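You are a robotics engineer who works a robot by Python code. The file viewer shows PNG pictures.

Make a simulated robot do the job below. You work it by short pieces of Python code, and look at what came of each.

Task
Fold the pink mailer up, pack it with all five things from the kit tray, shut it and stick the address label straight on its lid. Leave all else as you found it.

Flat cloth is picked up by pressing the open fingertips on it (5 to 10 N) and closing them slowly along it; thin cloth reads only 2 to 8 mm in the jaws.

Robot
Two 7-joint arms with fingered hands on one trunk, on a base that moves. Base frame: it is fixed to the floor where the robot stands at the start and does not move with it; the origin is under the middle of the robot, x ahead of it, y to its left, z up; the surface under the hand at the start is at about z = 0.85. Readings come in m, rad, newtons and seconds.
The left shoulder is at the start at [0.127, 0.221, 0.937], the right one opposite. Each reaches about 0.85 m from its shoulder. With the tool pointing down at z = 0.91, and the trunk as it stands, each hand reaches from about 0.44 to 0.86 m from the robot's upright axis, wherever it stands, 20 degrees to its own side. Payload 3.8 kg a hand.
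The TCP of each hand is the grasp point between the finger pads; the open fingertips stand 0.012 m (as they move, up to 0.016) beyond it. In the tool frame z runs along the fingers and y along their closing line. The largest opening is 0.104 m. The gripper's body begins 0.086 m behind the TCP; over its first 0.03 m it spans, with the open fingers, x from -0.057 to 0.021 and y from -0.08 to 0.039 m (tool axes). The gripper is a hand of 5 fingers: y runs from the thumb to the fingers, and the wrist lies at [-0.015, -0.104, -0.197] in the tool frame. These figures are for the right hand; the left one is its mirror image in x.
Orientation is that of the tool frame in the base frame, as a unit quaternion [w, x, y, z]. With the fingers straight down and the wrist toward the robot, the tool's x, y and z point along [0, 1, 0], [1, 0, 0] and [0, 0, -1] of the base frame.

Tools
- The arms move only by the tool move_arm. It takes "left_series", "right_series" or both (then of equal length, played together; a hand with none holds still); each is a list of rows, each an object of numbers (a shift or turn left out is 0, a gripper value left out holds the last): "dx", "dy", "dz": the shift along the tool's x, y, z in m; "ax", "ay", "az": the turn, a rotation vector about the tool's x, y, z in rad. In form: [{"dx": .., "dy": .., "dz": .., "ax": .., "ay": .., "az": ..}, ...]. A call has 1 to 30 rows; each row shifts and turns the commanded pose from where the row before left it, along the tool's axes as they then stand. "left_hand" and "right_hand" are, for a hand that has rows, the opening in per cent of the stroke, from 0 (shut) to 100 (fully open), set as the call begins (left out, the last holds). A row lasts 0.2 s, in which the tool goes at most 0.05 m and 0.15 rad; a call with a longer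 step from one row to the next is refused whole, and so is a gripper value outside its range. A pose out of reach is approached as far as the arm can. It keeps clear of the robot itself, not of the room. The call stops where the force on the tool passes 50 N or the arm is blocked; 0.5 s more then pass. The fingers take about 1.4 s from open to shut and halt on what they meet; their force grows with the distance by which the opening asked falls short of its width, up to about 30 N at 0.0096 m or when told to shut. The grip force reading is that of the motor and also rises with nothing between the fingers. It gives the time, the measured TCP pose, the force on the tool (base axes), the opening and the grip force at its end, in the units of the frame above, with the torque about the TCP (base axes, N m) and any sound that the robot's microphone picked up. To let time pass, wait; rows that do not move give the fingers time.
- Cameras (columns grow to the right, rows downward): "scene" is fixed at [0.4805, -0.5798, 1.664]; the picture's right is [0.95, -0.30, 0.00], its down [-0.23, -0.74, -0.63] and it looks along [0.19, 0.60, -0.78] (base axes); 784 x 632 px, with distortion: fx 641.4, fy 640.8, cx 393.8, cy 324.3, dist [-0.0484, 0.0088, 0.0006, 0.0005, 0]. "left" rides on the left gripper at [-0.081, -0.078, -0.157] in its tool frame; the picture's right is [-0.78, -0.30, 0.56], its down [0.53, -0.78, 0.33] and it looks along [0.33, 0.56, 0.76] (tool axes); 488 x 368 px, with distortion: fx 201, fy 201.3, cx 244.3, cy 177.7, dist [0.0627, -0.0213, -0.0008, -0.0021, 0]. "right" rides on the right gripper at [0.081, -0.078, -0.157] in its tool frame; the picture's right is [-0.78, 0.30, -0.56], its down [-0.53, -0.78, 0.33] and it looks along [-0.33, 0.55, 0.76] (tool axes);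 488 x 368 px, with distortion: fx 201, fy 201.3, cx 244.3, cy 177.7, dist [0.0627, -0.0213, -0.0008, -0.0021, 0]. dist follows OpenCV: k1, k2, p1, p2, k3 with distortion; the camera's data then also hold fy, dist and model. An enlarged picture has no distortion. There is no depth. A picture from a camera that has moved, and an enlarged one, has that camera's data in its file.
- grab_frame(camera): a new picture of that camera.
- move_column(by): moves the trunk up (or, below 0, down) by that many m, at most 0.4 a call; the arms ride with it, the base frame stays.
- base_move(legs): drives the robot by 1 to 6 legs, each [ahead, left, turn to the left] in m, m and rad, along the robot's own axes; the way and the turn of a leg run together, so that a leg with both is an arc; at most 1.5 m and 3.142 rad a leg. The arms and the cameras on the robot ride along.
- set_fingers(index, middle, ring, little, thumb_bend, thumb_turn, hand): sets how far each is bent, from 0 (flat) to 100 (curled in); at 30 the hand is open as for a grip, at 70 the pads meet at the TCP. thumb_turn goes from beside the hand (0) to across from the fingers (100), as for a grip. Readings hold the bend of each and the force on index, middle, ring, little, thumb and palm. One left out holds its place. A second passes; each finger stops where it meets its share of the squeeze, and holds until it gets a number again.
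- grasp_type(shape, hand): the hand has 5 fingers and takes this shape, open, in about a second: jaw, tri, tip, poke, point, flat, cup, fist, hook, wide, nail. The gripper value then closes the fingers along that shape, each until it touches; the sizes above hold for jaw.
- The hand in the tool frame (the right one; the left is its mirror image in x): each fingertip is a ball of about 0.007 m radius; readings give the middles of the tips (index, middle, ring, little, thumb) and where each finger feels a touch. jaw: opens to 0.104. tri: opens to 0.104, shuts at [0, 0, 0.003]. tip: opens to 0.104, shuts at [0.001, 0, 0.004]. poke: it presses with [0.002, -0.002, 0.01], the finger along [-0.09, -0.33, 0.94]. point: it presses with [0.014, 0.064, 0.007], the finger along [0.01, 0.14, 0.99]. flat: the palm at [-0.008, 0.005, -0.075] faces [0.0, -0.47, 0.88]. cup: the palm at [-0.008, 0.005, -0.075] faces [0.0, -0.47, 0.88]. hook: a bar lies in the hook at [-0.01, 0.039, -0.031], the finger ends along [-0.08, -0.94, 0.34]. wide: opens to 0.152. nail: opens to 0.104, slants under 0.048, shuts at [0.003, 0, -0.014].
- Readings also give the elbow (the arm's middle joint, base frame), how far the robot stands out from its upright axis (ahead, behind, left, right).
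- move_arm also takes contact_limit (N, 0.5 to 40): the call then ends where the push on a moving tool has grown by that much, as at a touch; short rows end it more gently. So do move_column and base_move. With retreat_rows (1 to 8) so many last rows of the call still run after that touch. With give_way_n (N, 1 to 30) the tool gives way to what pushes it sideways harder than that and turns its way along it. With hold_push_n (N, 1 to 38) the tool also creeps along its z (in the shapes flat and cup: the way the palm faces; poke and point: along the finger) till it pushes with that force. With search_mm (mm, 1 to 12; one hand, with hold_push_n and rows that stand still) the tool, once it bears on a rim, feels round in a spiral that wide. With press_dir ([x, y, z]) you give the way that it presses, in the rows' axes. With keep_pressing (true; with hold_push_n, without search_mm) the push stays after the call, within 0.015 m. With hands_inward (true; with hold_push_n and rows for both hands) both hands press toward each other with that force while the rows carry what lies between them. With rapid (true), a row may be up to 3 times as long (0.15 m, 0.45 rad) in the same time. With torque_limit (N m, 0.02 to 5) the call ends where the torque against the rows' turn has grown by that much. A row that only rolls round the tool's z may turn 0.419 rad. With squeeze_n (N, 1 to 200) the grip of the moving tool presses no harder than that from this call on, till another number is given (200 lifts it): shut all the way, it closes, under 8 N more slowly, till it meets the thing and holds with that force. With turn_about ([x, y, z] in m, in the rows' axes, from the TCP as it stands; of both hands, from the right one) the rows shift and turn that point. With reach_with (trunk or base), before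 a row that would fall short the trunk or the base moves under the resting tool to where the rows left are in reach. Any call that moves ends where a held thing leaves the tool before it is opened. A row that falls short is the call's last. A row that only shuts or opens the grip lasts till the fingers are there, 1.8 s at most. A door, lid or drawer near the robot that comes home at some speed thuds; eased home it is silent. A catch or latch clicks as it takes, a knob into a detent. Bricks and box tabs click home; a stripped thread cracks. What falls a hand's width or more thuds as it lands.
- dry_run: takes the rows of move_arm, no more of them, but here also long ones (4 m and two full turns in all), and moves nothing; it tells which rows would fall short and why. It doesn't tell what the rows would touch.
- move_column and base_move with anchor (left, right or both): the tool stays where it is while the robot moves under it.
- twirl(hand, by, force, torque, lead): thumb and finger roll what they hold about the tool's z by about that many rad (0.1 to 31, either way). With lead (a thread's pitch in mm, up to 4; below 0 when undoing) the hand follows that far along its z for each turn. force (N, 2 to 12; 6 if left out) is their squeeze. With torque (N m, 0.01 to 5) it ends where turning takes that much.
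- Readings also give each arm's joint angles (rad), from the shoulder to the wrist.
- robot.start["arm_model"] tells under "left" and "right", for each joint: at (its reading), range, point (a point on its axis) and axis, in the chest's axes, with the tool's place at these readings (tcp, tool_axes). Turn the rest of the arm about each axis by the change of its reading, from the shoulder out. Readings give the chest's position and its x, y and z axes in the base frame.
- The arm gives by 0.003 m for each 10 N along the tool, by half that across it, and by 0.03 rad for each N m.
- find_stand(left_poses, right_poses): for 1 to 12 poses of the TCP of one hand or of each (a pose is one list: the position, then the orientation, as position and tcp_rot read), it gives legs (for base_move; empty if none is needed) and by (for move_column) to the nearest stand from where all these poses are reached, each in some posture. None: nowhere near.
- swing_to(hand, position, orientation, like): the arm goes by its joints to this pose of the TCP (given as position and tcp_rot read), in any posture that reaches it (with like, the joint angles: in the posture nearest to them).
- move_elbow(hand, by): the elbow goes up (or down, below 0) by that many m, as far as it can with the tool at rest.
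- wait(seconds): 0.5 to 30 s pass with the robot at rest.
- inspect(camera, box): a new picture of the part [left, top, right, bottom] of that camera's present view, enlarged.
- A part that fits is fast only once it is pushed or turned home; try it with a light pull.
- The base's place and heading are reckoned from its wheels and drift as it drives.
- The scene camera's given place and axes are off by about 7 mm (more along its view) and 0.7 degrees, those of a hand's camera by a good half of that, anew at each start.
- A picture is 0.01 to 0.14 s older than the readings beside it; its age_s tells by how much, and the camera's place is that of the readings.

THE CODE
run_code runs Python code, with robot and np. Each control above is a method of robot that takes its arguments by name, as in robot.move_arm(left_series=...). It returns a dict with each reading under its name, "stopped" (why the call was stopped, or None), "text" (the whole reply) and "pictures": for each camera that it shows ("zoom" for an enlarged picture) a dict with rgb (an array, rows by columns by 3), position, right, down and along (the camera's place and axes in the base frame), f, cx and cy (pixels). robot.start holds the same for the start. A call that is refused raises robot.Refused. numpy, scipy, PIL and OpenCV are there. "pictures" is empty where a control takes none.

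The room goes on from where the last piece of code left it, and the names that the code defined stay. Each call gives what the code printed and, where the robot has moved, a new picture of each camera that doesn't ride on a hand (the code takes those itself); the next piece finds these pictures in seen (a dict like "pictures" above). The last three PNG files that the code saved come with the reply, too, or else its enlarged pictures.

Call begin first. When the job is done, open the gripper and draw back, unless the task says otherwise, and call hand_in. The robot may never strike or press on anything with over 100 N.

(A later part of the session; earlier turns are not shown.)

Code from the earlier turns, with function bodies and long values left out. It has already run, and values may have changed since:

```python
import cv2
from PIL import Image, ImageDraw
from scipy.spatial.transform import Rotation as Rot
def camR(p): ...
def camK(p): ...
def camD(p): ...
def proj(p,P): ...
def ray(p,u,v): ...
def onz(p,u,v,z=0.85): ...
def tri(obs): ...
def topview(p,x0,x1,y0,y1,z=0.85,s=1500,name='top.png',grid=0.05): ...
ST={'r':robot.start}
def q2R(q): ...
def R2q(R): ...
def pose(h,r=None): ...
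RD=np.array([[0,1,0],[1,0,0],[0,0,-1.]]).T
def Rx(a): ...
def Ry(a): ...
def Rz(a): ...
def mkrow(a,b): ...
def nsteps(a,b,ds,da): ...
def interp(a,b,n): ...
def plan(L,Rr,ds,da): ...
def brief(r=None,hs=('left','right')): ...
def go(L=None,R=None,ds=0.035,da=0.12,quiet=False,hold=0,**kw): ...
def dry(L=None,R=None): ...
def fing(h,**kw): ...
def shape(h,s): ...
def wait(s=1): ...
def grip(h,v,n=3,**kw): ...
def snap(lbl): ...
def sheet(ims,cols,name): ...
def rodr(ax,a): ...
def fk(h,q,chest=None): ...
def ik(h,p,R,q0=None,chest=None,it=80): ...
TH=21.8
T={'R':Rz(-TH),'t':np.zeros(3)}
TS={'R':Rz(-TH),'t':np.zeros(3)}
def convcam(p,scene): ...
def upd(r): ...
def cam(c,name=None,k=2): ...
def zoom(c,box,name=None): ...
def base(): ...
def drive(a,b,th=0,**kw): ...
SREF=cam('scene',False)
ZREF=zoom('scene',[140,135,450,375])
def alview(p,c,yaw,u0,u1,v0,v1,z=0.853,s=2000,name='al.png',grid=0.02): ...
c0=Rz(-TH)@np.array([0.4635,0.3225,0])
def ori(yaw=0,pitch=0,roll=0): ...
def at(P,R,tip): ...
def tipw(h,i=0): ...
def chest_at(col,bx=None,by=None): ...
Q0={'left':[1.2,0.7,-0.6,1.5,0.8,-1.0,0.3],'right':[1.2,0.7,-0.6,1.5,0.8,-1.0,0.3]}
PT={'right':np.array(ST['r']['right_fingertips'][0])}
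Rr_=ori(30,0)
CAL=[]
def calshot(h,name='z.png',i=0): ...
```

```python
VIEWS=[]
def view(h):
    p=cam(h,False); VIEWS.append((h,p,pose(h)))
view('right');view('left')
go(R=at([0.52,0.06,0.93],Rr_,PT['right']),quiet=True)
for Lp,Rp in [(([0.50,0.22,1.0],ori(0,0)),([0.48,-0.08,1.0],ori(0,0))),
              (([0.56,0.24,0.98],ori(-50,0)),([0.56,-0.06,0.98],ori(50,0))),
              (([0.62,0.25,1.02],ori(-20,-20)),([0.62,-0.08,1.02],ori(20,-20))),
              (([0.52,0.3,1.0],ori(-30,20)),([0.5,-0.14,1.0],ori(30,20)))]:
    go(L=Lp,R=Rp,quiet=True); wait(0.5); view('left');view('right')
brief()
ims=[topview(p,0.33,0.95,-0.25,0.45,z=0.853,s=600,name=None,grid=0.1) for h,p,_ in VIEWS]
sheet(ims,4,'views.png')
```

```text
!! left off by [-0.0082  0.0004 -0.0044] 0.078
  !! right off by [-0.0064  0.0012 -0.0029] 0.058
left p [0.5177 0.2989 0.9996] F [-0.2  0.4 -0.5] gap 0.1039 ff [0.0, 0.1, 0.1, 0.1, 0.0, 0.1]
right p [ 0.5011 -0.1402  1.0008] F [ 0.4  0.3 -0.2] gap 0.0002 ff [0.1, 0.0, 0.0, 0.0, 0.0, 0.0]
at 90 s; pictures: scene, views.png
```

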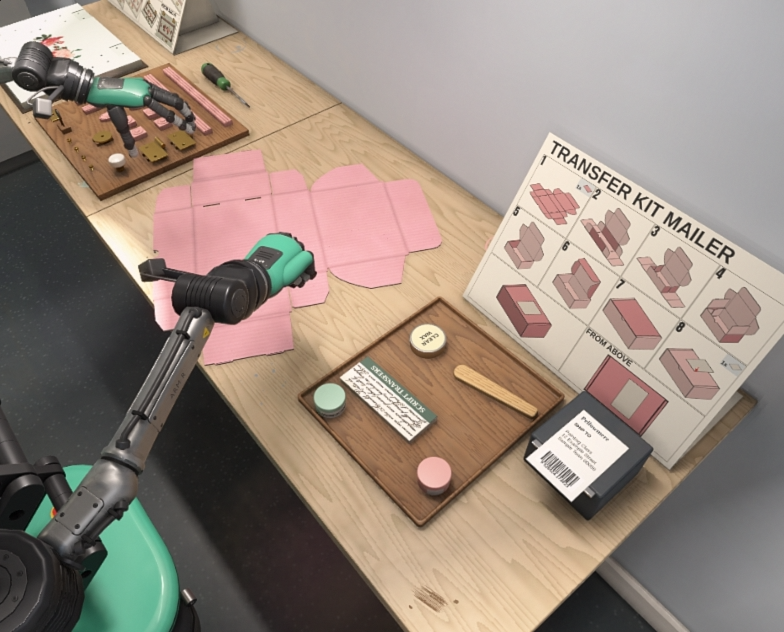

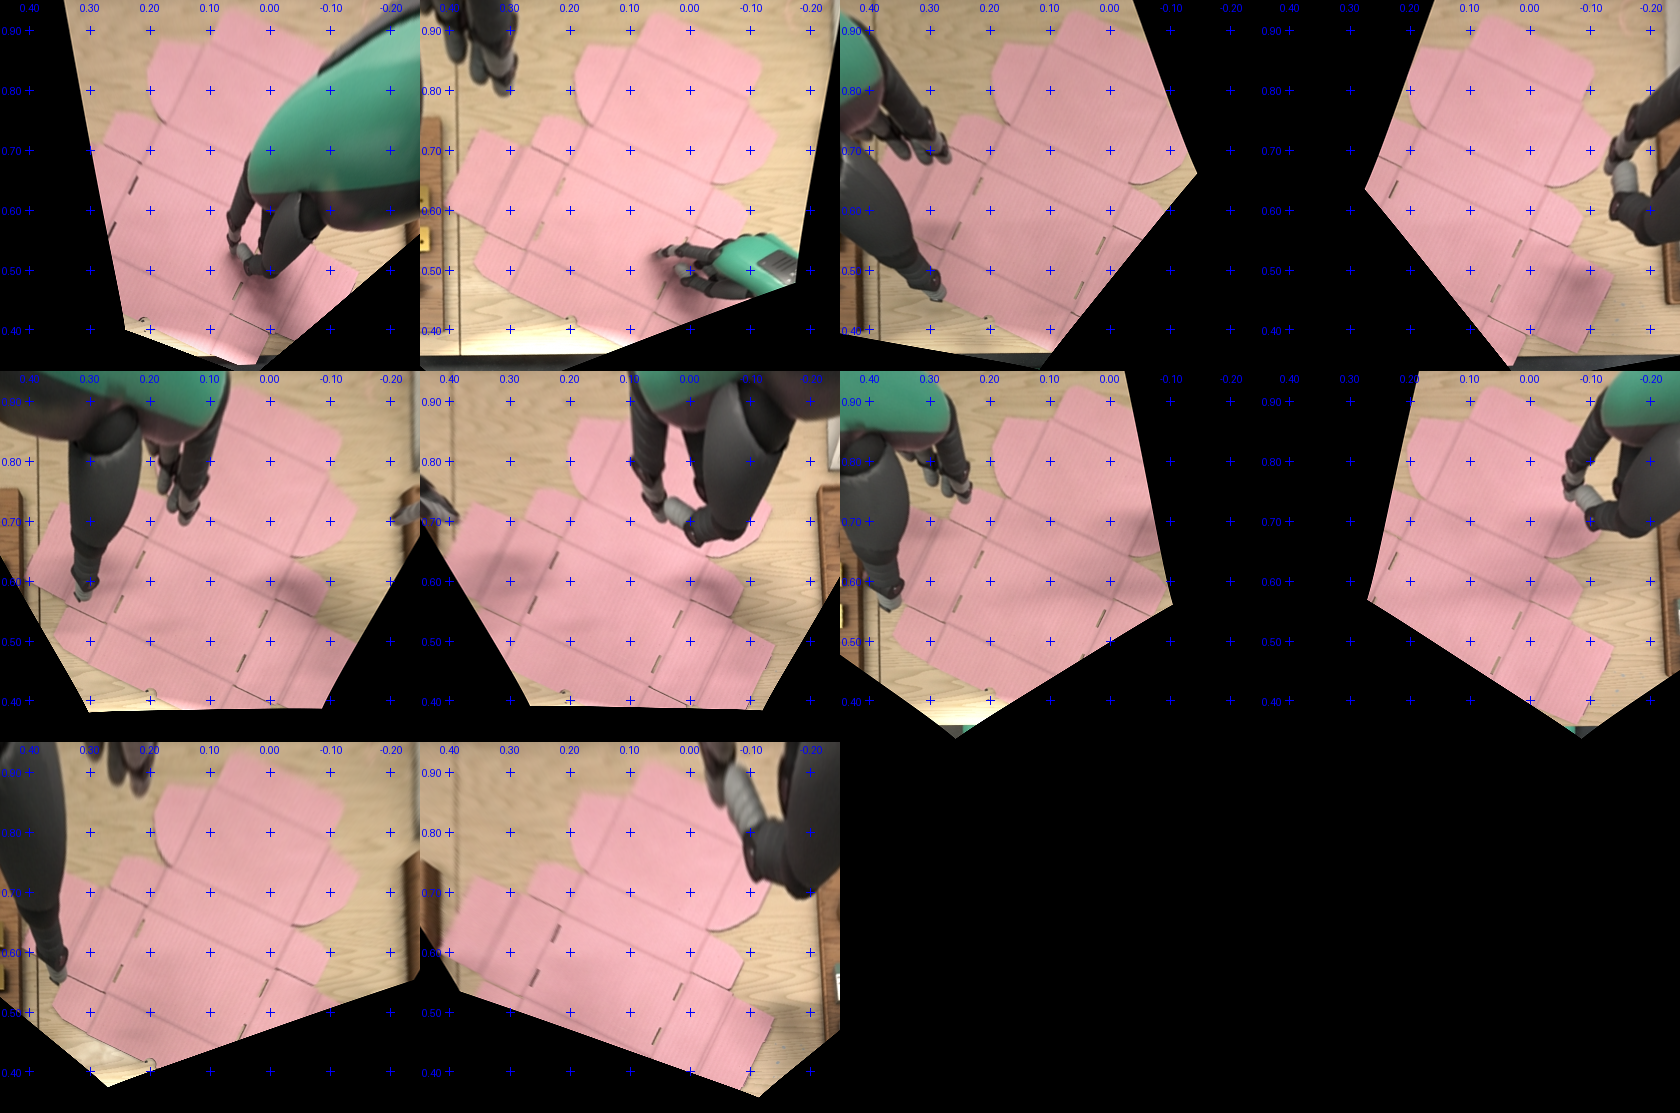

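```python
from scipy.optimize import least_squares
def pinkness(im):
    a=np.asarray(im).astype(np.float32)+1; return np.clip((a[...,0]+a[...,2]-2*a[...,1])/(a.sum(-1))*10,-0.3,1.2)
X0,X1,Y0,Y1,sc=0.30,0.98,-0.25,0.47,1500
ref=np.asarray(topview(ZREF,X0,X1,Y0,Y1,z=0.853,s=sc,name=None,grid=0))
feat=[(0.041,0.111),(-0.04,0.111),(0.039,-0.111),(-0.041,-0.111),(-0.145,0.0),(0.073,0.27),(-0.068,0.27),(0.067,-0.271),(-0.072,-0.271),(0.15,0.112),(0.15,-0.114),(0.27,0.169),(0.267,-0.174),(0.296,0.102),(0.295,-0.107),(0.362,0.093),(0.36,-0.098),(0.135,0.183),(0.131,-0.187),(-0.135,0.185),(-0.135,-0.185),(0.078,0.188),(0.075,-0.19),(-0.077,0.19),(-0.08,-0.19),(0.215,0.169),(0.213,-0.174)]
FW=[c0[:2]+(Rz(-25.7)@np.array([u,v,0]))[:2] for u,v in feat]
pr=pinkness(ref); OBS=[]
for vi,(h,p,ps) in enumerate(VIEWS):
    im=np.asarray(topview(p,X0,X1,Y0,Y1,z=0.853,s=sc,name=None,grid=0)); pi=pinkness(im); dark=im.max(-1)<90
    for fi,(x,y) in enumerate(FW):
        r0=int(round((X1-x)*sc));c_=int(round((Y1-y)*sc));w=33;m=24
        t=cv2.GaussianBlur(pr,(0,0),1.5)[r0-w:r0+w+1,c_-w:c_+w+1]; s=pi[r0-w-m:r0+w+m+1,c_-w-m:c_+w+m+1]
        if s.shape!=(2*(w+m)+1,)*2 or dark[r0-w:r0+w+1,c_-w:c_+w+1].mean()>0.03: continue
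        n=cv2.matchTemplate(s,t,cv2.TM_CCOEFF_NORMED); j=np.unravel_index(n.argmax(),n.shape)
        if n.max()<(0.6 if fi<4 else 0.88) or min(j)==0 or max(j)==2*m: continue
        Pr=np.array([X1-r0/sc,Y1-c_/sc,0.853]); Pm=np.array([X1-(r0+j[0]-m)/sc,Y1-(c_+j[1]-m)/sc,0.853])
        OBS.append((vi,proj(ZREF,Pr)[0],proj(p,Pm)[0],np.linalg.norm(Pm-p['position'])))
print(len(OBS))
def corr(p,x):
    q=dict(p);R=camR(p); q['position']=p['position']+R.T@x[:3]; R2=Rot.from_rotvec(x[3:6]).as_matrix()@R
    q['right'],q['down'],q['along']=R2; return q
def corrS(p,x):
    q=dict(p);R=Rot.from_rotvec(x[3:6]).as_matrix(); q['position']=p['position']+x[:3]
    for k in ('right','down','along'): q[k]=R@p[k]
    return q
def res(x,prior=True):
    zs=corrS(ZREF,x[:6]); out=[]
    for vi,a,b,dist in OBS:
        h,p,_=VIEWS[vi]; pc=corr(p,x[6:12] if h=='left' else x[12:18]); P=onz(zs,a[0],a[1],0.853)
        out+=list((proj(pc,P)[0]-b)/1.0)
    if prior: out+=list(x[:3]/0.008)+list(x[3:6]/0.014)+list(x[6:9]/0.003)+list(x[9:12]/0.006)+list(x[12:15]/0.003)+list(x[15:18]/0.006)
    return np.array(out)
print(np.median(np.abs(res(np.zeros(18),False))))
sol=least_squares(res,np.zeros(18),loss='soft_l1',x_scale=0.005); XC=sol.x; print(XC.reshape(3,6)); e=res(XC,False); print(np.median(np.abs(e)),np.percentile(np.abs(e),90))
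zs=corrS(ZREF,XC[:6])
for f in [FW[5],FW[8],FW[15],FW[4]]:
    uv=proj(ZREF,[f[0],f[1],0.853])[0]; print(f,onz(zs,*uv,0.853)[:2]-f)
```

```text
107
3.4275337668405257
[[ 0.0027  0.0006  0.0064  0.0014 -0.0009  0.0088]
 [-0.0009  0.0024  0.0021  0.0083 -0.0033 -0.0021]
 [-0.0026 -0.0007  0.0057 -0.0011 -0.0024 -0.0015]]
0.28732555169483476 0.7664821035230264
[0.733  0.3389] [-0.0008  0.0169]
[ 0.3677 -0.0857] [-0.0009  0.0087]
[0.9166 0.0541] [0.0033 0.0155]
[0.4195 0.1902] [-0.0028  0.0121]
at 90 s; pictures: none, as the robot has not moved
```

```python
def convcam(p,c):
    q=dict(p); X=TS if c=='scene' else T
    q['position']=X['R']@np.array(p['position'])+X['t']
    for k in ('right','down','along'): q[k]=X['R']@np.array(p[k])
    return corrS(q,XC[:6]) if c=='scene' else corr(q,XC[6:12] if c=='left' else XC[12:18])
def cam(c,name=None,k=2):
    p=convcam(robot.grab_frame(camera=c)['pictures'][c],c)
    if name is not False:
        im=Image.fromarray(p['rgb'])
        if c!='scene': im=im.resize((im.width*k,im.height*k),Image.LANCZOS)
        im.save(name or c+'.png')
    return p
def zoom(c,box,name=None):
    p=convcam(robot.inspect(camera=c,box=[int(b) for b in box])['pictures']['zoom'],c)
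    if name: Image.fromarray(p['rgb']).save(name)
    return p
SREFc=corrS(SREF,XC[:6]); ZREFc=corrS(ZREF,XC[:6])
HU,HV,WH=0.076,0.1165,0.0745
PAN={}  # name:(parent, hinge point, outward dir, polygon)
PAN['base']=(None,None,None,[(-HU,-HV),(HU,-HV),(HU,HV),(-HU,HV)])
PAN['F']=('base',(-HU,0),(-1,0),[(-HU,-.114),(-HU,.114),(-.1505,.114),(-.1505,-.114)])
PAN['B']=('base',(HU,0),(1,0),[(HU,-.114),(HU,.114),(.1505,.114),(.1505,-.114)])
PAN['lid']=('B',(.1505,0),(1,0),[(.1505,-.106),(.1505,.106),(.2985,.106),(.2985,-.106)])
PAN['tuck']=('lid',(.2985,0),(1,0),[(.2985,-.102),(.2985,.102),(.35,.102),(.362,.096),(.367,.084),(.367,-.084),(.362,-.096),(.35,-.102)])
for n,s in (('L',1),('R',-1)):
    PAN['eF'+n]=('F',(0,s*.114),(0,s),[(-.079,s*.114),(-.079,s*.182),(-.083,s*.186),(-.133,s*.186),(-.1445,s*.161),(-.148,s*.114)])
    PAN['eB'+n]=('B',(0,s*.114),(0,s),[(.079,s*.114),(.079,s*.182),(.083,s*.186),(.133,s*.186),(.1445,s*.161),(.148,s*.114)])
    PAN['S'+n]=('base',(0,s*HV),(0,s),[(-.077,s*HV),(.077,s*HV),(.077,s*.1915),(-.077,s*.1915)])
    PAN['T'+n]=('S'+n,(0,s*.1915),(0,s),[(-.073,s*.1915),(.073,s*.1915),(.073,s*.198),(-.073,s*.198)])
    PAN['I'+n]=('T'+n,(0,s*.198),(0,s),[(-.073,s*.198),(.073,s*.198),(.070,s*.2705),(-.070,s*.2705)])
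    PAN['f'+n]=('lid',(0,s*.106),(0,s),[(.152,s*.106),(.158,s*.128),(.178,s*.148),(.215,s*.171),(.269,s*.171),(.292,s*.106)])
BOX={'c':np.array([0.549,0.14,0.8515]),'yaw':-25.5,'ang':{}}
def boxR(B=None): return Rz((B or BOX)['yaw'])
def W(u,v,w=0.0,B=None):
    B=B or BOX; return B['c']+boxR(B)@np.array([u,v,w])
def toB(P,B=None):
    B=B or BOX; return boxR(B).T@(np.array(P)-B['c'])
def panT(n,B=None):
    B=B or BOX; par,hp,od,_=PAN[n]
    if par is None: return boxR(B),B['c']
    R,t=panT(par,B); ax=np.cross([od[0],od[1],0],[0,0,1.]); Ri=rodr(ax,np.radians(B['ang'].get(n,0))); h=np.array([hp[0],hp[1],0.])
    return R@Ri,t+R@(h-Ri@h)
def panP(n,u,v,w=0.,B=None):
    R,t=panT(n,B); return t+R@np.array([u,v,w])
def poly(n,B=None,w=0.0): 
    R,t=panT(n,B); return np.array([t+R@np.array([u,v,w]) for u,v in PAN[n][3]])
def overlay(p,name=None,B=None,k=1,only=None,pts=(),w=0.0):
    im=Image.fromarray(p['rgb']); im=im.resize((int(im.width*k),int(im.height*k)),Image.LANCZOS); d=ImageDraw.Draw(im)
    for n in (only or PAN):
        P=poly(n,B,w)
        for i in range(len(P)):
            uv=proj(p,np.linspace(P[i],P[(i+1)%len(P)],6))
            if (uv>-5e3).all(): d.line([tuple((x+0.5)*k-0.5) for x in uv],fill=(0,0,255))
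    for P in pts:
        uv=(proj(p,P)[0]+0.5)*k-0.5; d.ellipse([uv[0]-3,uv[1]-3,uv[0]+3,uv[1]+3],outline=(255,0,0))
    if name: im.save(name)
    return im
from scipy import ndimage as ndi
def fitflat(p,names,B=None):
    # fit x,y,yaw using outer edges of flat panels against the pink mask
    B=B or BOX; pk=pinkness(p['rgb']); m=pk>0.55; dark=(p['rgb'].max(-1)<100)
    sd=ndi.distance_transform_edt(m)-ndi.distance_transform_edt(~m); sd-=0.5*np.sign(sd)
    def pts(x):
        B2=dict(B,c=np.array([x[0],x[1],B['c'][2]]),yaw=x[2]); out=[]
        for n in names:
            P=poly(n,B2,0.0015)
            for i in range(len(P)): out+=list(np.linspace(P[i],P[(i+1)%len(P)],7)[1:-1])
        return proj(p,np.array(out))
    f=lambda x: ndi.map_coordinates(sd,pts(x)[:,::-1].T,order=1,mode='nearest')
    x=np.array([B['c'][0],B['c'][1],B['yaw']])
    for s in (6,2,1): x=least_squares(f,x,loss='cauchy',f_scale=s,x_scale=[1e-3,1e-3,0.3],diff_step=None).x
    B['c']=np.array([x[0],x[1],B['c'][2]]);B['yaw']=float(x[2]); print('fit',x); return x
FLAT=['tuck','fL','fR','IL','IR','eFL','eFR','eBL','eBR','F']
fitflat(ZREFc,FLAT); overlay(ZREFc,'o.png',k=1.5,w=0.0015)
overlay(corr(VIEWS[0][1],XC[12:18]),'o2.png',k=2,w=0.0015)
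```

```text
fit [  0.5489   0.1381 -25.6761]
at 90 s; pictures: o.png, o2.png
```

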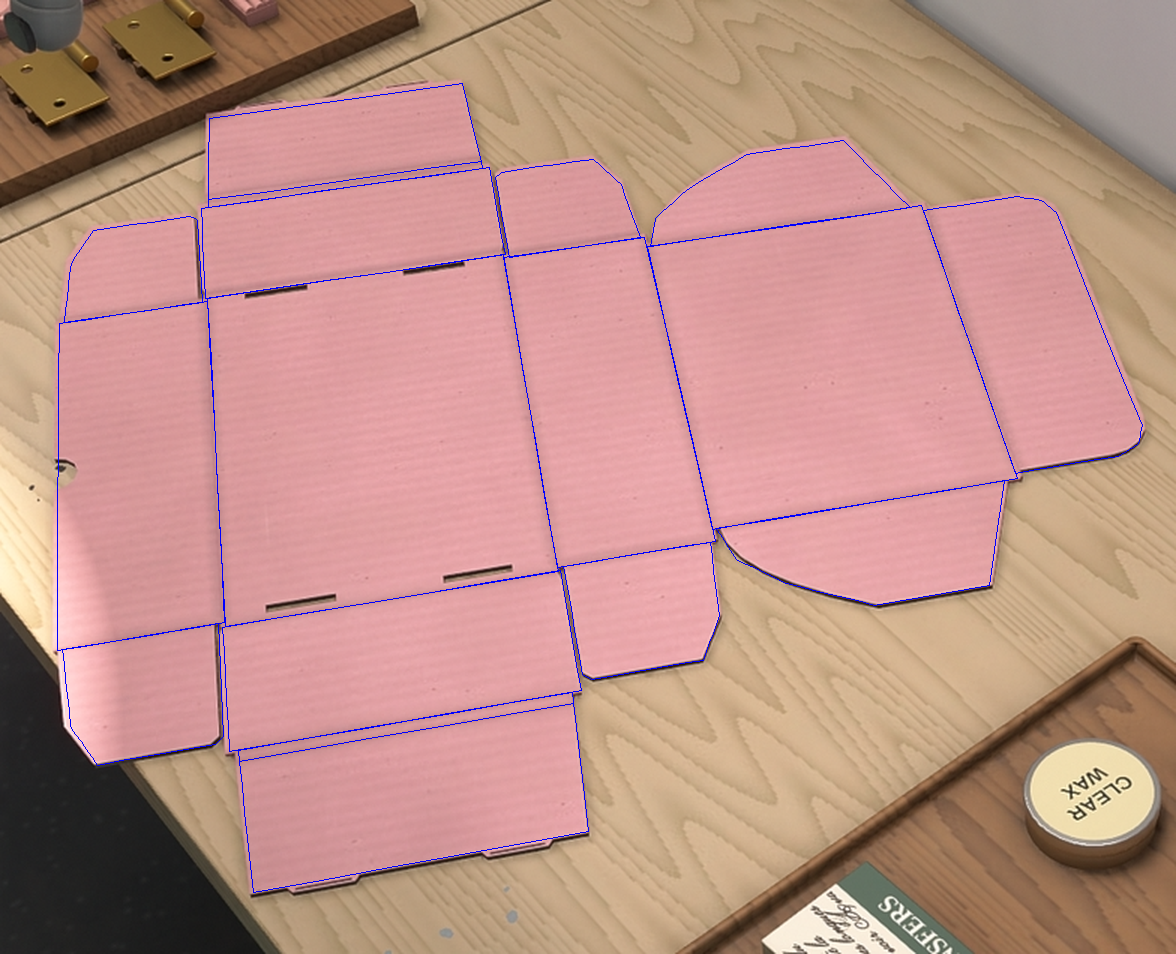

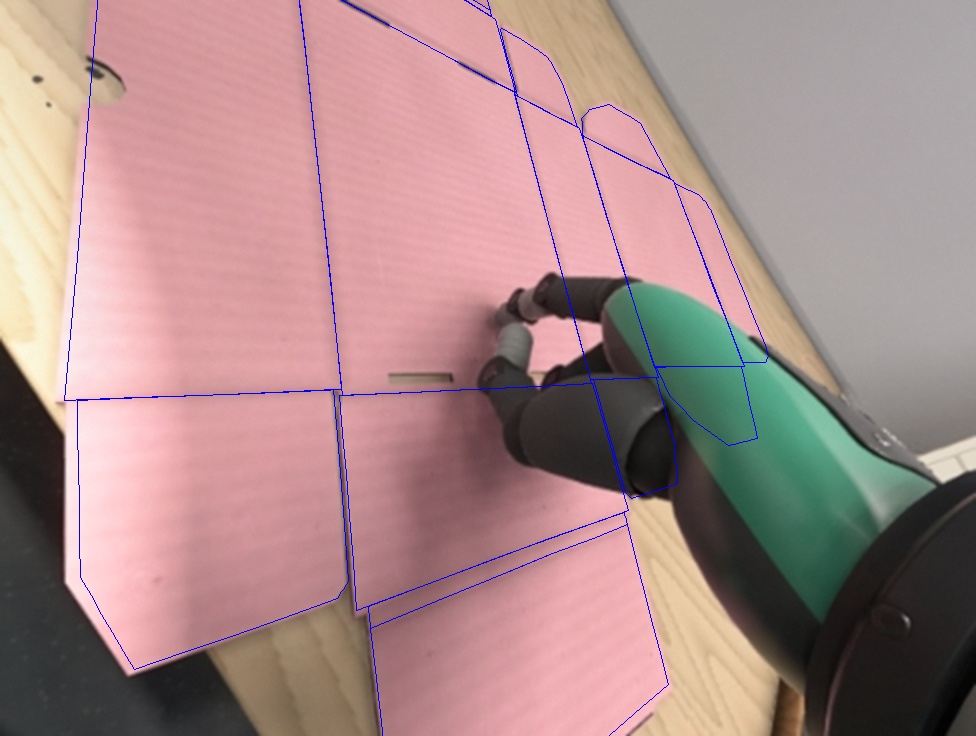

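```python
shape('left','point');wait(1)
PT['left']=np.array(ST['r']['left_fingertips'][0]);PT['right']=np.array(ST['r']['right_fingertips'][0]);print(PT)
def two(B,z,u=0.03,v=0.085,yw=40):
    Rl=ori(B['yaw']*0.5-yw,0);Rr=ori(B['yaw']*0.5+yw,0)
    a=W(u,v,0,B);b=W(u,-v,0,B);a[2]=z;b[2]=z
    return at(a,Rl,PT['left']),at(b,Rr,PT['right'])
l,r_=two(BOX,0.90);go(l,r_)
l,r_=two(BOX,0.866);go(l,r_,ds=0.01)
print(tipw('left'),tipw('right'))
l,r_=two(BOX,0.857);go(l,r_,ds=0.003,hold=2)
print(tipw('left'),tipw('right'))
```

```text
{'right': array([ 0.0141,  0.0625, -0.0001]), 'left': array([-0.0138,  0.0631, -0.0003])}
left p [0.5892 0.2614 0.9002] F [-0.2  0.2  0.3] gap 0.0961 ff [0.0, 0.0, 0.0, 0.0, 0.0, 0.0]
right p [0.4923 0.0048 0.8963] F [-0.6 -0.3 -0.2] gap 0.0002 ff [0.1, 0.1, 0.0, 0.0, 0.1, 0.1]
  >> left joints allow a turn about the tool's z of: [0.349, -2.269] | right joints allow a turn about the tool's z of: [2.618, -1.92]
  !! right off by [ 0.0024 -0.0026 -0.0036] 0.005
left p [0.5848 0.2613 0.8652] F [-1.2 -0.5  0.6] gap 0.0961 ff [0.0, 0.1, 0.0, 0.1, 0.0, 0.1]
right p [0.4886 0.0088 0.8686] F [-0.1 -0.4  0.3] gap 0.0002 ff [0.0, 0.0, 0.0, 0.1, 0.0, 0.1]
  >> left joints allow a turn about the tool's z of: [0.349, -2.269] | right joints allow a turn about the tool's z of: [2.618, -1.92]
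[0.6115 0.2025 0.8659] [0.5379 0.0497 0.869 ]
left p [0.5844 0.2603 0.8577] F [0.2 0.8 2.2] gap 0.0 ff [2.7, 0.0, 0.0, 0.0, 0.0, 0.2]
right p [0.4897 0.0092 0.8573] F [-0.2 -0.7  2.7] gap 0.0002 ff [2.3, 0.0, 0.0, 0.0, 0.1, 0.0]
  >> left joints allow a turn about the tool's z of: [0.349, -2.269] | right joints allow a turn about the tool's z of: [2.443, -1.745]
[0.6116 0.2017 0.8584] [0.5392 0.0509 0.857 ]
at 97 s; pictures: scene
```

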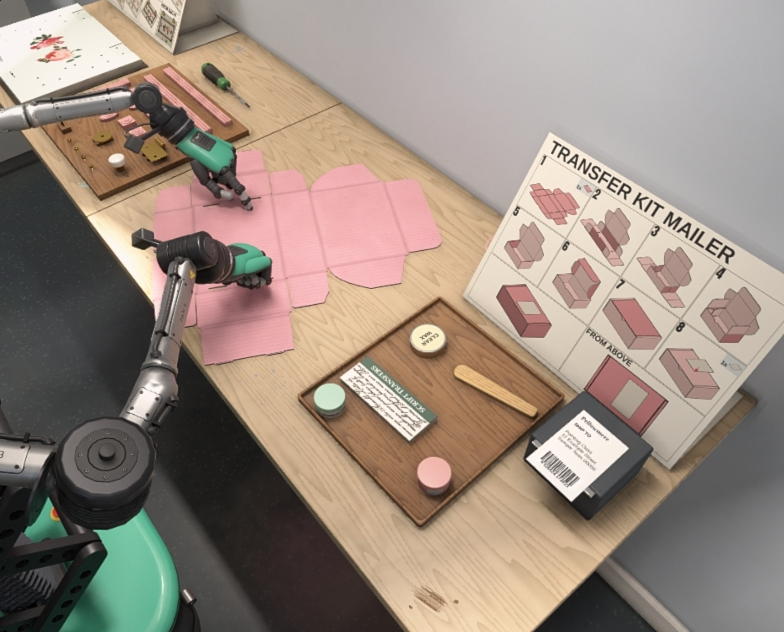

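```python
CMD={}
def sync(*hs,w=0.5):
    if w: wait(w)
    for h in hs or ('left','right'): CMD[h]=pose(h)
def plan(L,Rr,ds,da):
    Wp={h:w for h,w in (('left',L),('right',Rr)) if w is not None}
    Wp={h:([w] if isinstance(w,tuple) else list(w)) for h,w in Wp.items()}
    m=max(len(w) for w in Wp.values())
    for h in Wp: Wp[h]=[(np.array(p,float),np.array(R,float)) for p,R in Wp[h]]; Wp[h]+= [Wp[h][-1]]*(m-len(Wp[h]))
    cur={h:CMD[h] for h in Wp}; rows={h:[] for h in Wp}; ps={h:[] for h in Wp}
    for i in range(m):
        n=max(nsteps(cur[h],Wp[h][i],ds,da) for h in Wp)
        for h in Wp:
            for q in interp(cur[h],Wp[h][i],n):
                rows[h].append(mkrow(cur[h],q)); cur[h]=q; ps[h].append(q)
    return rows,ps
def brief(r=None,hs=('left','right')):
    r=r or ST['r']
    for h in hs:
        e=r[h+'_position']-CMD[h][0]; ea=np.linalg.norm(Rot.from_matrix(pose(h,r)[1].T@CMD[h][1]).as_rotvec())
        print(h[0].upper(),'tip',np.round(tipw(h),4),'err',np.round(e*1000,1),round(ea,3),'F',r[h+'_wrist_force'],'gap',r[h+'_finger_gap'],'ff',r[h+'_finger forces'])
    extra=[l for l in r['text'].split('\n') if not l.startswith(('left_','right_','time','trunk travel','robot x','stands out','chest','left joints allow','right joints allow'))]
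    if extra: print('  >>',' | '.join(extra))
    elif r['stopped']: print('STOPPED',r['stopped'])
def go(L=None,R=None,ds=0.035,da=0.12,quiet=False,hold=0,**kw):
    rows,ps=plan(L,R,ds,da)
    for h in rows: rows[h]+=[dict(dx=0.)]*hold; ps[h]+=[ps[h][-1]]*hold
    n=len(next(iter(rows.values())))
    for i in range(0,n,30):
        a={h+'_series':rows[h][i:i+30] for h in rows}
        r=upd(robot.move_arm(**a,**kw))
        for h in rows: CMD[h]=ps[h][min(i+29,n-1)]
        if r['stopped']:
            for h in rows: CMD[h]=pose(h)
            break
    bad=any(np.linalg.norm(pose(h)[0]-CMD[h][0])>0.006 or np.linalg.norm(Rot.from_matrix(pose(h)[1].T@CMD[h][1]).as_rotvec())>0.04 for h in rows)
    if not quiet or r['stopped'] or bad: brief(r,list(rows))
    return r
def dry(L=None,R=None):
    rows,ps=plan(L,R,0.5,0.7)
    r=robot.dry_run(**{h+'_series':rows[h] for h in rows}); print(r['text']); return r
sync()
for h in CMD: CMD[h]=(CMD[h][0]-[0,0,0.001],CMD[h][1])
B1=dict(BOX,c=np.array([0.53,0.108,0.8515]))
l,r_=two(B1,0.856);go(l,r_,ds=0.006)
Z=zoom('scene',[130,135,450,395]); fitflat(Z,FLAT,B1); overlay(Z,'o.png',B=B1,w=0.0015)
```

```text
L tip [0.5949 0.1715 0.8587] err [ 1.  -0.5  2.8] 0.006 F [1.9 2.  5.9] gap 0.0959 ff [5.8, 0.0, 0.0, 0.1, 0.0, 0.0]
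R tip [0.5211 0.0176 0.8586] err [ 0.3 -1.   2.4] 0.01 F [-0.4  1.1  2.3] gap 0.0002 ff [2.4, 0.0, 0.0, 0.0, 0.0, 0.0]
fit [  0.5485   0.1365 -25.6339]
at 100 s; pictures: scene, o.png
```

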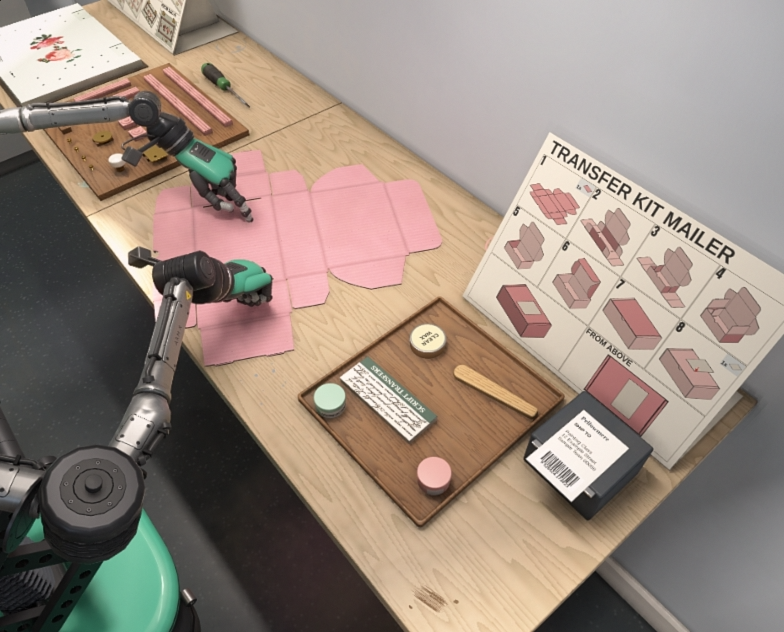

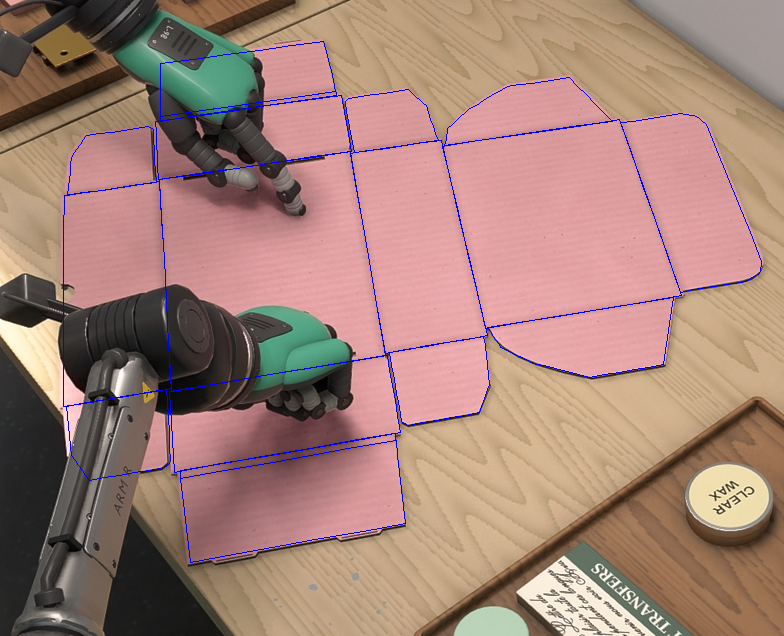

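```python
BOX.update(c=B1['c'].copy(),yaw=B1['yaw'])
def rel(h,d): return (CMD[h][0]+np.array(d,float),CMD[h][1])
go(rel('left',[0,0.03,0.06]),rel('right',[0,-0.02,0.06]),quiet=True)
shape('left','flat');shape('right','flat');sync(w=1)
print(ST['r']['left_fingertips'],ST['r']['right_fingertips'])
PT={h:np.array(ST['r'][h+'_fingertips'][1]) for h in ('left','right')}
kw=dict(u=0.04,v=0.075,yw=35)
l,r_=two(BOX,0.90,**kw);go(l,r_,quiet=True)
l,r_=two(BOX,0.866,**kw);go(l,r_,ds=0.01,hold=1)
l,r_=two(BOX,0.855,**kw);go(l,r_,ds=0.003,hold=2)
print(tipw('left',1),tipw('right',1))
```

```text
[[-0.0128, 0.097, -0.0251], [0.0108, 0.1062, -0.0191], [0.0335, 0.0969, -0.024], [0.055, 0.0754, -0.0358], [-0.0397, 0.0562, -0.0469]] [[0.0128, 0.0954, -0.0245], [-0.0112, 0.1062, -0.0194], [-0.0333, 0.0967, -0.024], [-0.0557, 0.0748, -0.0359], [0.0405, 0.0567, -0.0473]]
L tip [0.5918 0.1786 0.8733] err [-0.9  1.3  1.5] 0.009 F [ 0.8  0.  -0.1] gap 0.0959 ff [0.0, 0.0, 0.0, 0.1, 0.1, 0.0]
R tip [0.5325 0.0677 0.8741] err [-0.5 -2.1  3.1] 0.003 F [-0.1 -0.4 -0.7] gap 0.0 ff [0.0, 0.0, 0.0, 0.1, 0.0, 0.0]
L tip [0.5928 0.1779 0.8631] err [-0.   0.4  1.6] 0.009 F [-0.  -0.1  1.8] gap 0.0959 ff [0.0, 1.6, 0.1, 0.0, 0.1, 0.0]
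R tip [0.5334 0.0674 0.864 ] err [ 0.3 -2.4  4. ] 0.003 F [-0.5 -0.1 -0.1] gap 0.0 ff [0.1, 0.0, 0.1, 0.1, 0.0, 0.0]
[0.6178 0.1862 0.8588] [0.5551 0.0503 0.8603]
at 107 s; pictures: scene
```

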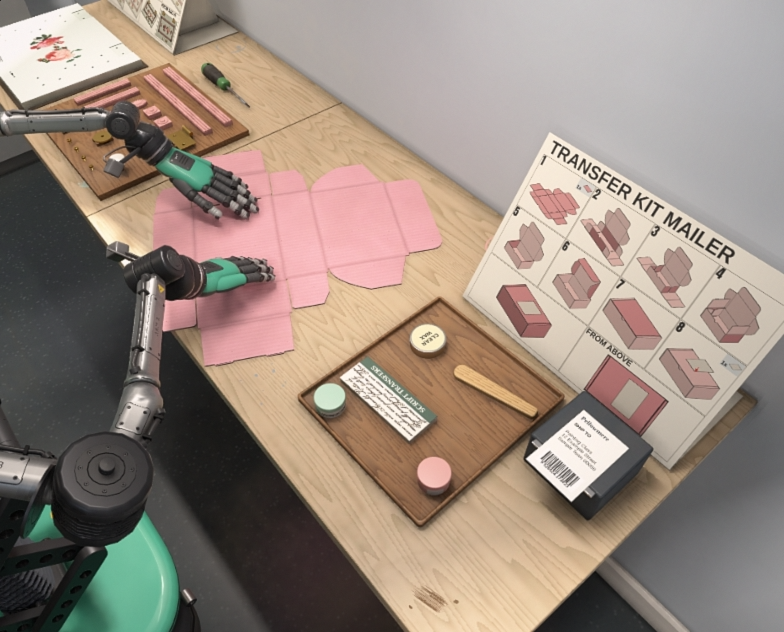

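```python
go(rel('left',[0,0,-0.003]),rel('right',[0,0,-0.006]),ds=0.003,hold=2)
d=np.array([-0.019,-0.029,0])
go(rel('left',d),rel('right',d),ds=0.006)
B1=dict(BOX,c=BOX['c']+d*0.8)
Z=zoom('scene',[130,135,450,395]); fitflat(Z,FLAT,B1); overlay(Z,'o.png',B=B1,w=0.0015)
```

```text
L tip [0.5931 0.1768 0.8636] err [ 0.6 -0.8  4.4] 0.016 F [-0.3  0.2  3.7] gap 0.0959 ff [0.0, 3.8, 0.0, 0.0, 0.0, 0.1]
R tip [0.5334 0.0694 0.8609] err [ 0.6 -0.1  5.4] 0.016 F [-0.3 -0.3  3.3] gap 0.0 ff [0.0, 3.3, 0.1, 0.0, 0.0, 0.0]
L tip [0.5761 0.1501 0.8639] err [1.8 0.9 4.4] 0.019 F [1.2 3.1 6. ] gap 0.0959 ff [0.0, 5.2, 0.1, 0.0, 0.1, 0.0]
R tip [0.5122 0.0437 0.8619] err [-1.   2.4  6.3] 0.019 F [0.  1.4 5. ] gap 0.0 ff [0.0, 4.5, 0.1, 0.0, 0.0, 0.0]
fit [  0.5437   0.1304 -25.42  ]
at 110 s; pictures: scene, o.png
```

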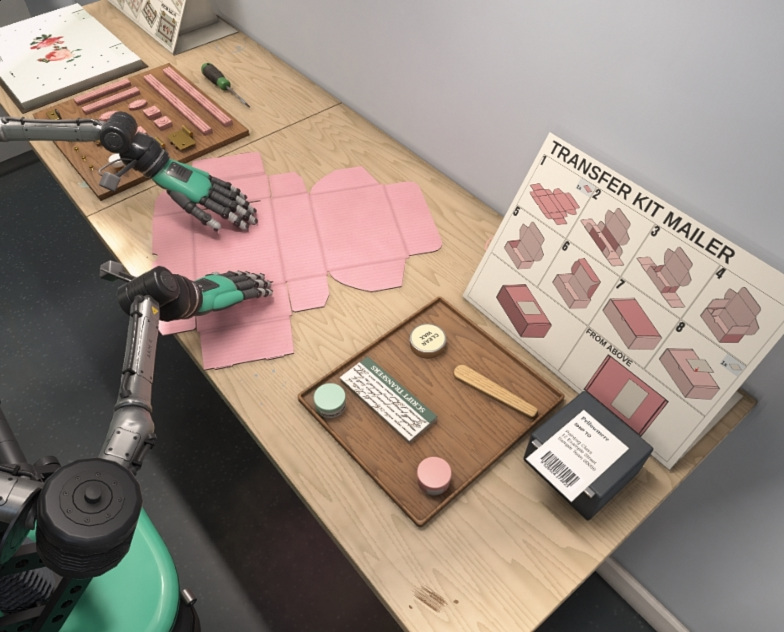

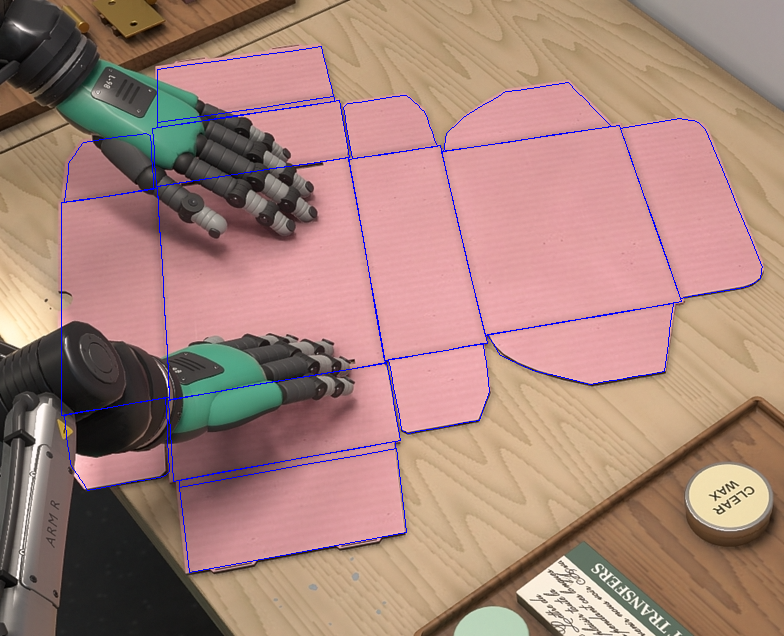

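```python
BOX.update(c=B1['c'].copy(),yaw=B1['yaw'])
go(rel('left',[0,0.03,0.07]),rel('right',[0,-0.02,0.07]),quiet=True)
shape('left','point');shape('right','point');sync(w=1.5)
PT={h:np.array(ST['r'][h+'_fingertips'][0]) for h in ('left','right')};print(PT)
kw=dict(u=0.095,v=0.205,yw=20)
l,r_=two(BOX,0.90,**kw);go(l,r_,quiet=True)
sync()
l,r_=two(BOX,0.866,**kw);go(l,r_,ds=0.01,hold=2)
def press(hs,f=1.5,i=0,step=0.0015,n=14):
    for k in range(n):
        need=[h for h in hs if max(ST['r'][h+'_finger forces'][:5])<f]
        if not need: break
        go(**{h[0].upper():rel(h,[0,0,-step]) for h in need},quiet=True,hold=1)
    brief(hs=hs)
press(['left','right'],1.0)
cam('left');cam('right');
```

```text
{'left': array([-0.0139,  0.062 , -0.0001]), 'right': array([ 0.0133,  0.0622, -0.0003])}
L tip [0.6954 0.2644 0.8966] err [-20.6  -9.   -3.3] 0.032 F [-0.2  0.5  0.4] gap 0.0003 ff [0.1, 0.1, 0.0, 0.1, 0.0, 0.0]
R tip [ 0.5419 -0.0933  0.902 ] err [0.5 2.  2.4] 0.008 F [-0.4  0.1  0.1] gap 0.0 ff [0.1, 0.0, 0.0, 0.0, 0.0, 0.0]
  >> left hand out of reach, approached as far as the arm can: row 5 (row 5: the arm is stretched; short by 0.021 m and 0.035 rad)
L tip [0.6962 0.2644 0.8959] err [-19.8  -9.   30.1] 0.032 F [-0.1 -0.1  0.3] gap 0.0003 ff [0.0, 0.0, 0.1, 0.0, 0.1, 0.0]
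R tip [ 0.5414 -0.0943  0.8919] err [-0.   0.9 26.3] 0.008 F [0.4 0.  0. ] gap 0.0 ff [0.0, 0.0, 0.0, 0.0, 0.1, 0.1]
  >> left hand out of reach, approached as far as the arm can: row 1 (row 1: the arm is stretched; short by 0.007 m and 0.0 rad)
L tip [0.6946 0.2638 0.895 ] err [-21.4  -9.6  30.7] 0.032 F [-1.2  0.3 -0.6] gap 0.0003 ff [0.0, 0.0, 0.1, 0.0, 0.0, 0.0]
R tip [ 0.5415 -0.0935  0.8902] err [ 0.1  2.  25.8] 0.002 F [ 0.2  0.3 -0.3] gap 0.0 ff [0.0, 0.1, 0.0, 0.1, 0.0, 0.0]
L tip [0.6957 0.2654 0.8929] err [-20.3  -8.   30.1] 0.032 F [-0.1 -0.3  0.1] gap 0.0003 ff [0.0, 0.0, 0.0, 0.0, 0.0, 0.0]
R tip [ 0.5418 -0.0937  0.8898] err [ 0.3  1.8 26.9] 0.002 F [-0.  -0.1  0.4] gap 0.0 ff [0.0, 0.1, 0.0, 0.0, 0.0, 0.0]
L tip [0.6957 0.2653 0.8909] err [-20.4  -8.1  29.7] 0.032 F [ 0.1 -0.5  0.4] gap 0.0003 ff [0.1, 0.0, 0.0, 0.0, 0.1, 0.0]
R tip [ 0.5413 -0.0953  0.8887] err [-0.1  0.1 27.3] 0.002 F [ 0.2  0.7 -0.9] gap 0.0 ff [0.0, 0.0, 0.1, 0.0, 0.1, 0.1]
L tip [0.694  0.2649 0.8921] err [-22.   -8.5  32.3] 0.032 F [ 0.2  0.9 -0.2] gap 0.0003 ff [0.0, 0.0, 0.1, 0.0, 0.1, 0.0]
R tip [ 0.5416 -0.0952  0.8884] err [ 0.1  0.2 28.5] 0.002 F [-0.   0.2  0. ] gap 0.0 ff [0.0, 0.1, 0.0, 0.1, 0.0, 0.0]
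L tip [0.6935 0.2651 0.8911] err [-22.5  -8.3  32.8] 0.032 F [ 0.4 -0.1 -0.2] gap 0.0003 ff [0.0, 0.1, 0.0, 0.1, 0.0, 0.0]
R tip [ 0.5401 -0.0955  0.884 ] err [-1.4 -0.  25.6] 0.002 F [ 0.3  0.5 -1.1] gap 0.0 ff [0.0, 0.1, 0.0, 0.0, 0.0, 0.0]
L tip [0.6947 0.2656 0.8878] err [-21.3  -7.8  31. ] 0.032 F [ 0.8  0.  -0.1] gap 0.0003 ff [0.0, 0.1, 0.0, 0.0, 0.1, 0.0]
R tip [ 0.5416 -0.0958  0.8836] err [ 0.1 -0.4 26.7] 0.002 F [-0.2  0.8  0.7] gap 0.0 ff [0.0, 0.0, 0.0, 0.1, 0.1, 0.0]
L tip [0.6945 0.2658 0.8886] err [-21.6  -7.6  33.3] 0.032 F [-0.  -0.3  0.9] gap 0.0003 ff [0.0, 0.0, 0.0, 0.0, 0.0, 0.0]
R tip [ 0.5416 -0.0957  0.8816] err [ 0.1 -0.3 26.2] 0.002 F [0.5 0.1 0.4] gap 0.0 ff [0.0, 0.0, 0.0, 0.0, 0.0, 0.0]
L tip [0.6941 0.2657 0.8858] err [-21.9  -7.7  31.8] 0.032 F [ 0.2 -0.3 -0.4] gap 0.0003 ff [0.1, 0.1, 0.0, 0.1, 0.0, 0.1]
R tip [ 0.5407 -0.0955  0.8802] err [-0.8 -0.1 26.3] 0.002 F [ 0.4 -0.4 -0.5] gap 0.0 ff [0.0, 0.1, 0.1, 0.0, 0.0, 0.1]
L tip [0.6956 0.2657 0.8866] err [-20.4  -7.7  34.3] 0.032 F [ 0.9 -0.1 -0.6] gap 0.0003 ff [0.0, 0.1, 0.0, 0.1, 0.1, 0.0]
R tip [ 0.5397 -0.0946  0.8782] err [-1.8  0.9 25.8] 0.002 F [ 0.5 -0.7 -0.2] gap 0.0 ff [0.0, 0.1, 0.0, 0.1, 0.0, 0.0]
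L tip [0.6943 0.2659 0.8842] err [-21.7  -7.5  33.4] 0.032 F [ 0.2  0.6 -0.1] gap 0.0003 ff [0.1, 0.0, 0.1, 0.0, 0.0, 0.0]
R tip [ 0.5419 -0.0937  0.8781] err [ 0.4  1.7 27.2] 0.002 F [ 0.4  0.3 -0.4] gap 0.0 ff [0.0, 0.0, 0.0, 0.1, 0.0, 0.0]
L tip [0.6942 0.2651 0.8832] err [-21.8  -8.3  33.9] 0.032 F [0.4 0.1 0.2] gap 0.0003 ff [0.1, 0.0, 0.0, 0.1, 0.0, 0.0]
R tip [ 0.5412 -0.0953  0.8753] err [-0.2  0.1 25.9] 0.002 F [-0.4  1.1 -0.1] gap 0.0 ff [0.0, 0.0, 0.1, 0.1, 0.0, 0.0]
L tip [0.6945 0.2653 0.8794] err [-21.5  -8.1  31.5] 0.032 F [-0.8 -0.1  0. ] gap 0.0003 ff [0.0, 0.1, 0.0, 0.1, 0.0, 0.0]
R tip [ 0.5416 -0.0941  0.8734] err [ 0.1  1.3 25.5] 0.002 F [ 0.4  0.9 -0.1] gap 0.0 ff [0.0, 0.0, 0.1, 0.1, 0.1, 0.0]
L tip [0.6931 0.2659 0.8778] err [-22.9  -7.5  31.5] 0.032 F [ 0.4 -1.   0.7] gap 0.0003 ff [0.0, 0.1, 0.1, 0.0, 0.0, 0.0]
R tip [ 0.5423 -0.0946  0.8746] err [ 0.8  0.8 28.2] 0.002 F [-0.4  0.1  0.4] gap 0.0 ff [0.0, 0.0, 0.0, 0.0, 0.1, 0.1]
L tip [0.6935 0.2646 0.8763] err [-22.6  -8.7  31.6] 0.033 F [ 0.3 -0.1  0.7] gap 0.0003 ff [0.0, 0.1, 0.0, 0.0, 0.1, 0.0]
R tip [ 0.5419 -0.0951  0.8698] err [ 0.4  0.3 24.9] 0.002 F [-0.6 -0.2  0. ] gap 0.0 ff [0.2, 0.0, 0.0, 0.0, 0.0, 0.1]
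L tip [0.6935 0.2646 0.8763] err [-22.6  -8.7  31.6] 0.033 F [ 0.3 -0.1  0.7] gap 0.0003 ff [0.0, 0.1, 0.0, 0.0, 0.1, 0.0]
R tip [ 0.5419 -0.0951  0.8698] err [ 0.4  0.3 24.9] 0.002 F [-0.6 -0.2  0. ] gap 0.0 ff [0.2, 0.0, 0.0, 0.0, 0.0, 0.1]
at 129 s; pictures: scene, left.png, right.png
```

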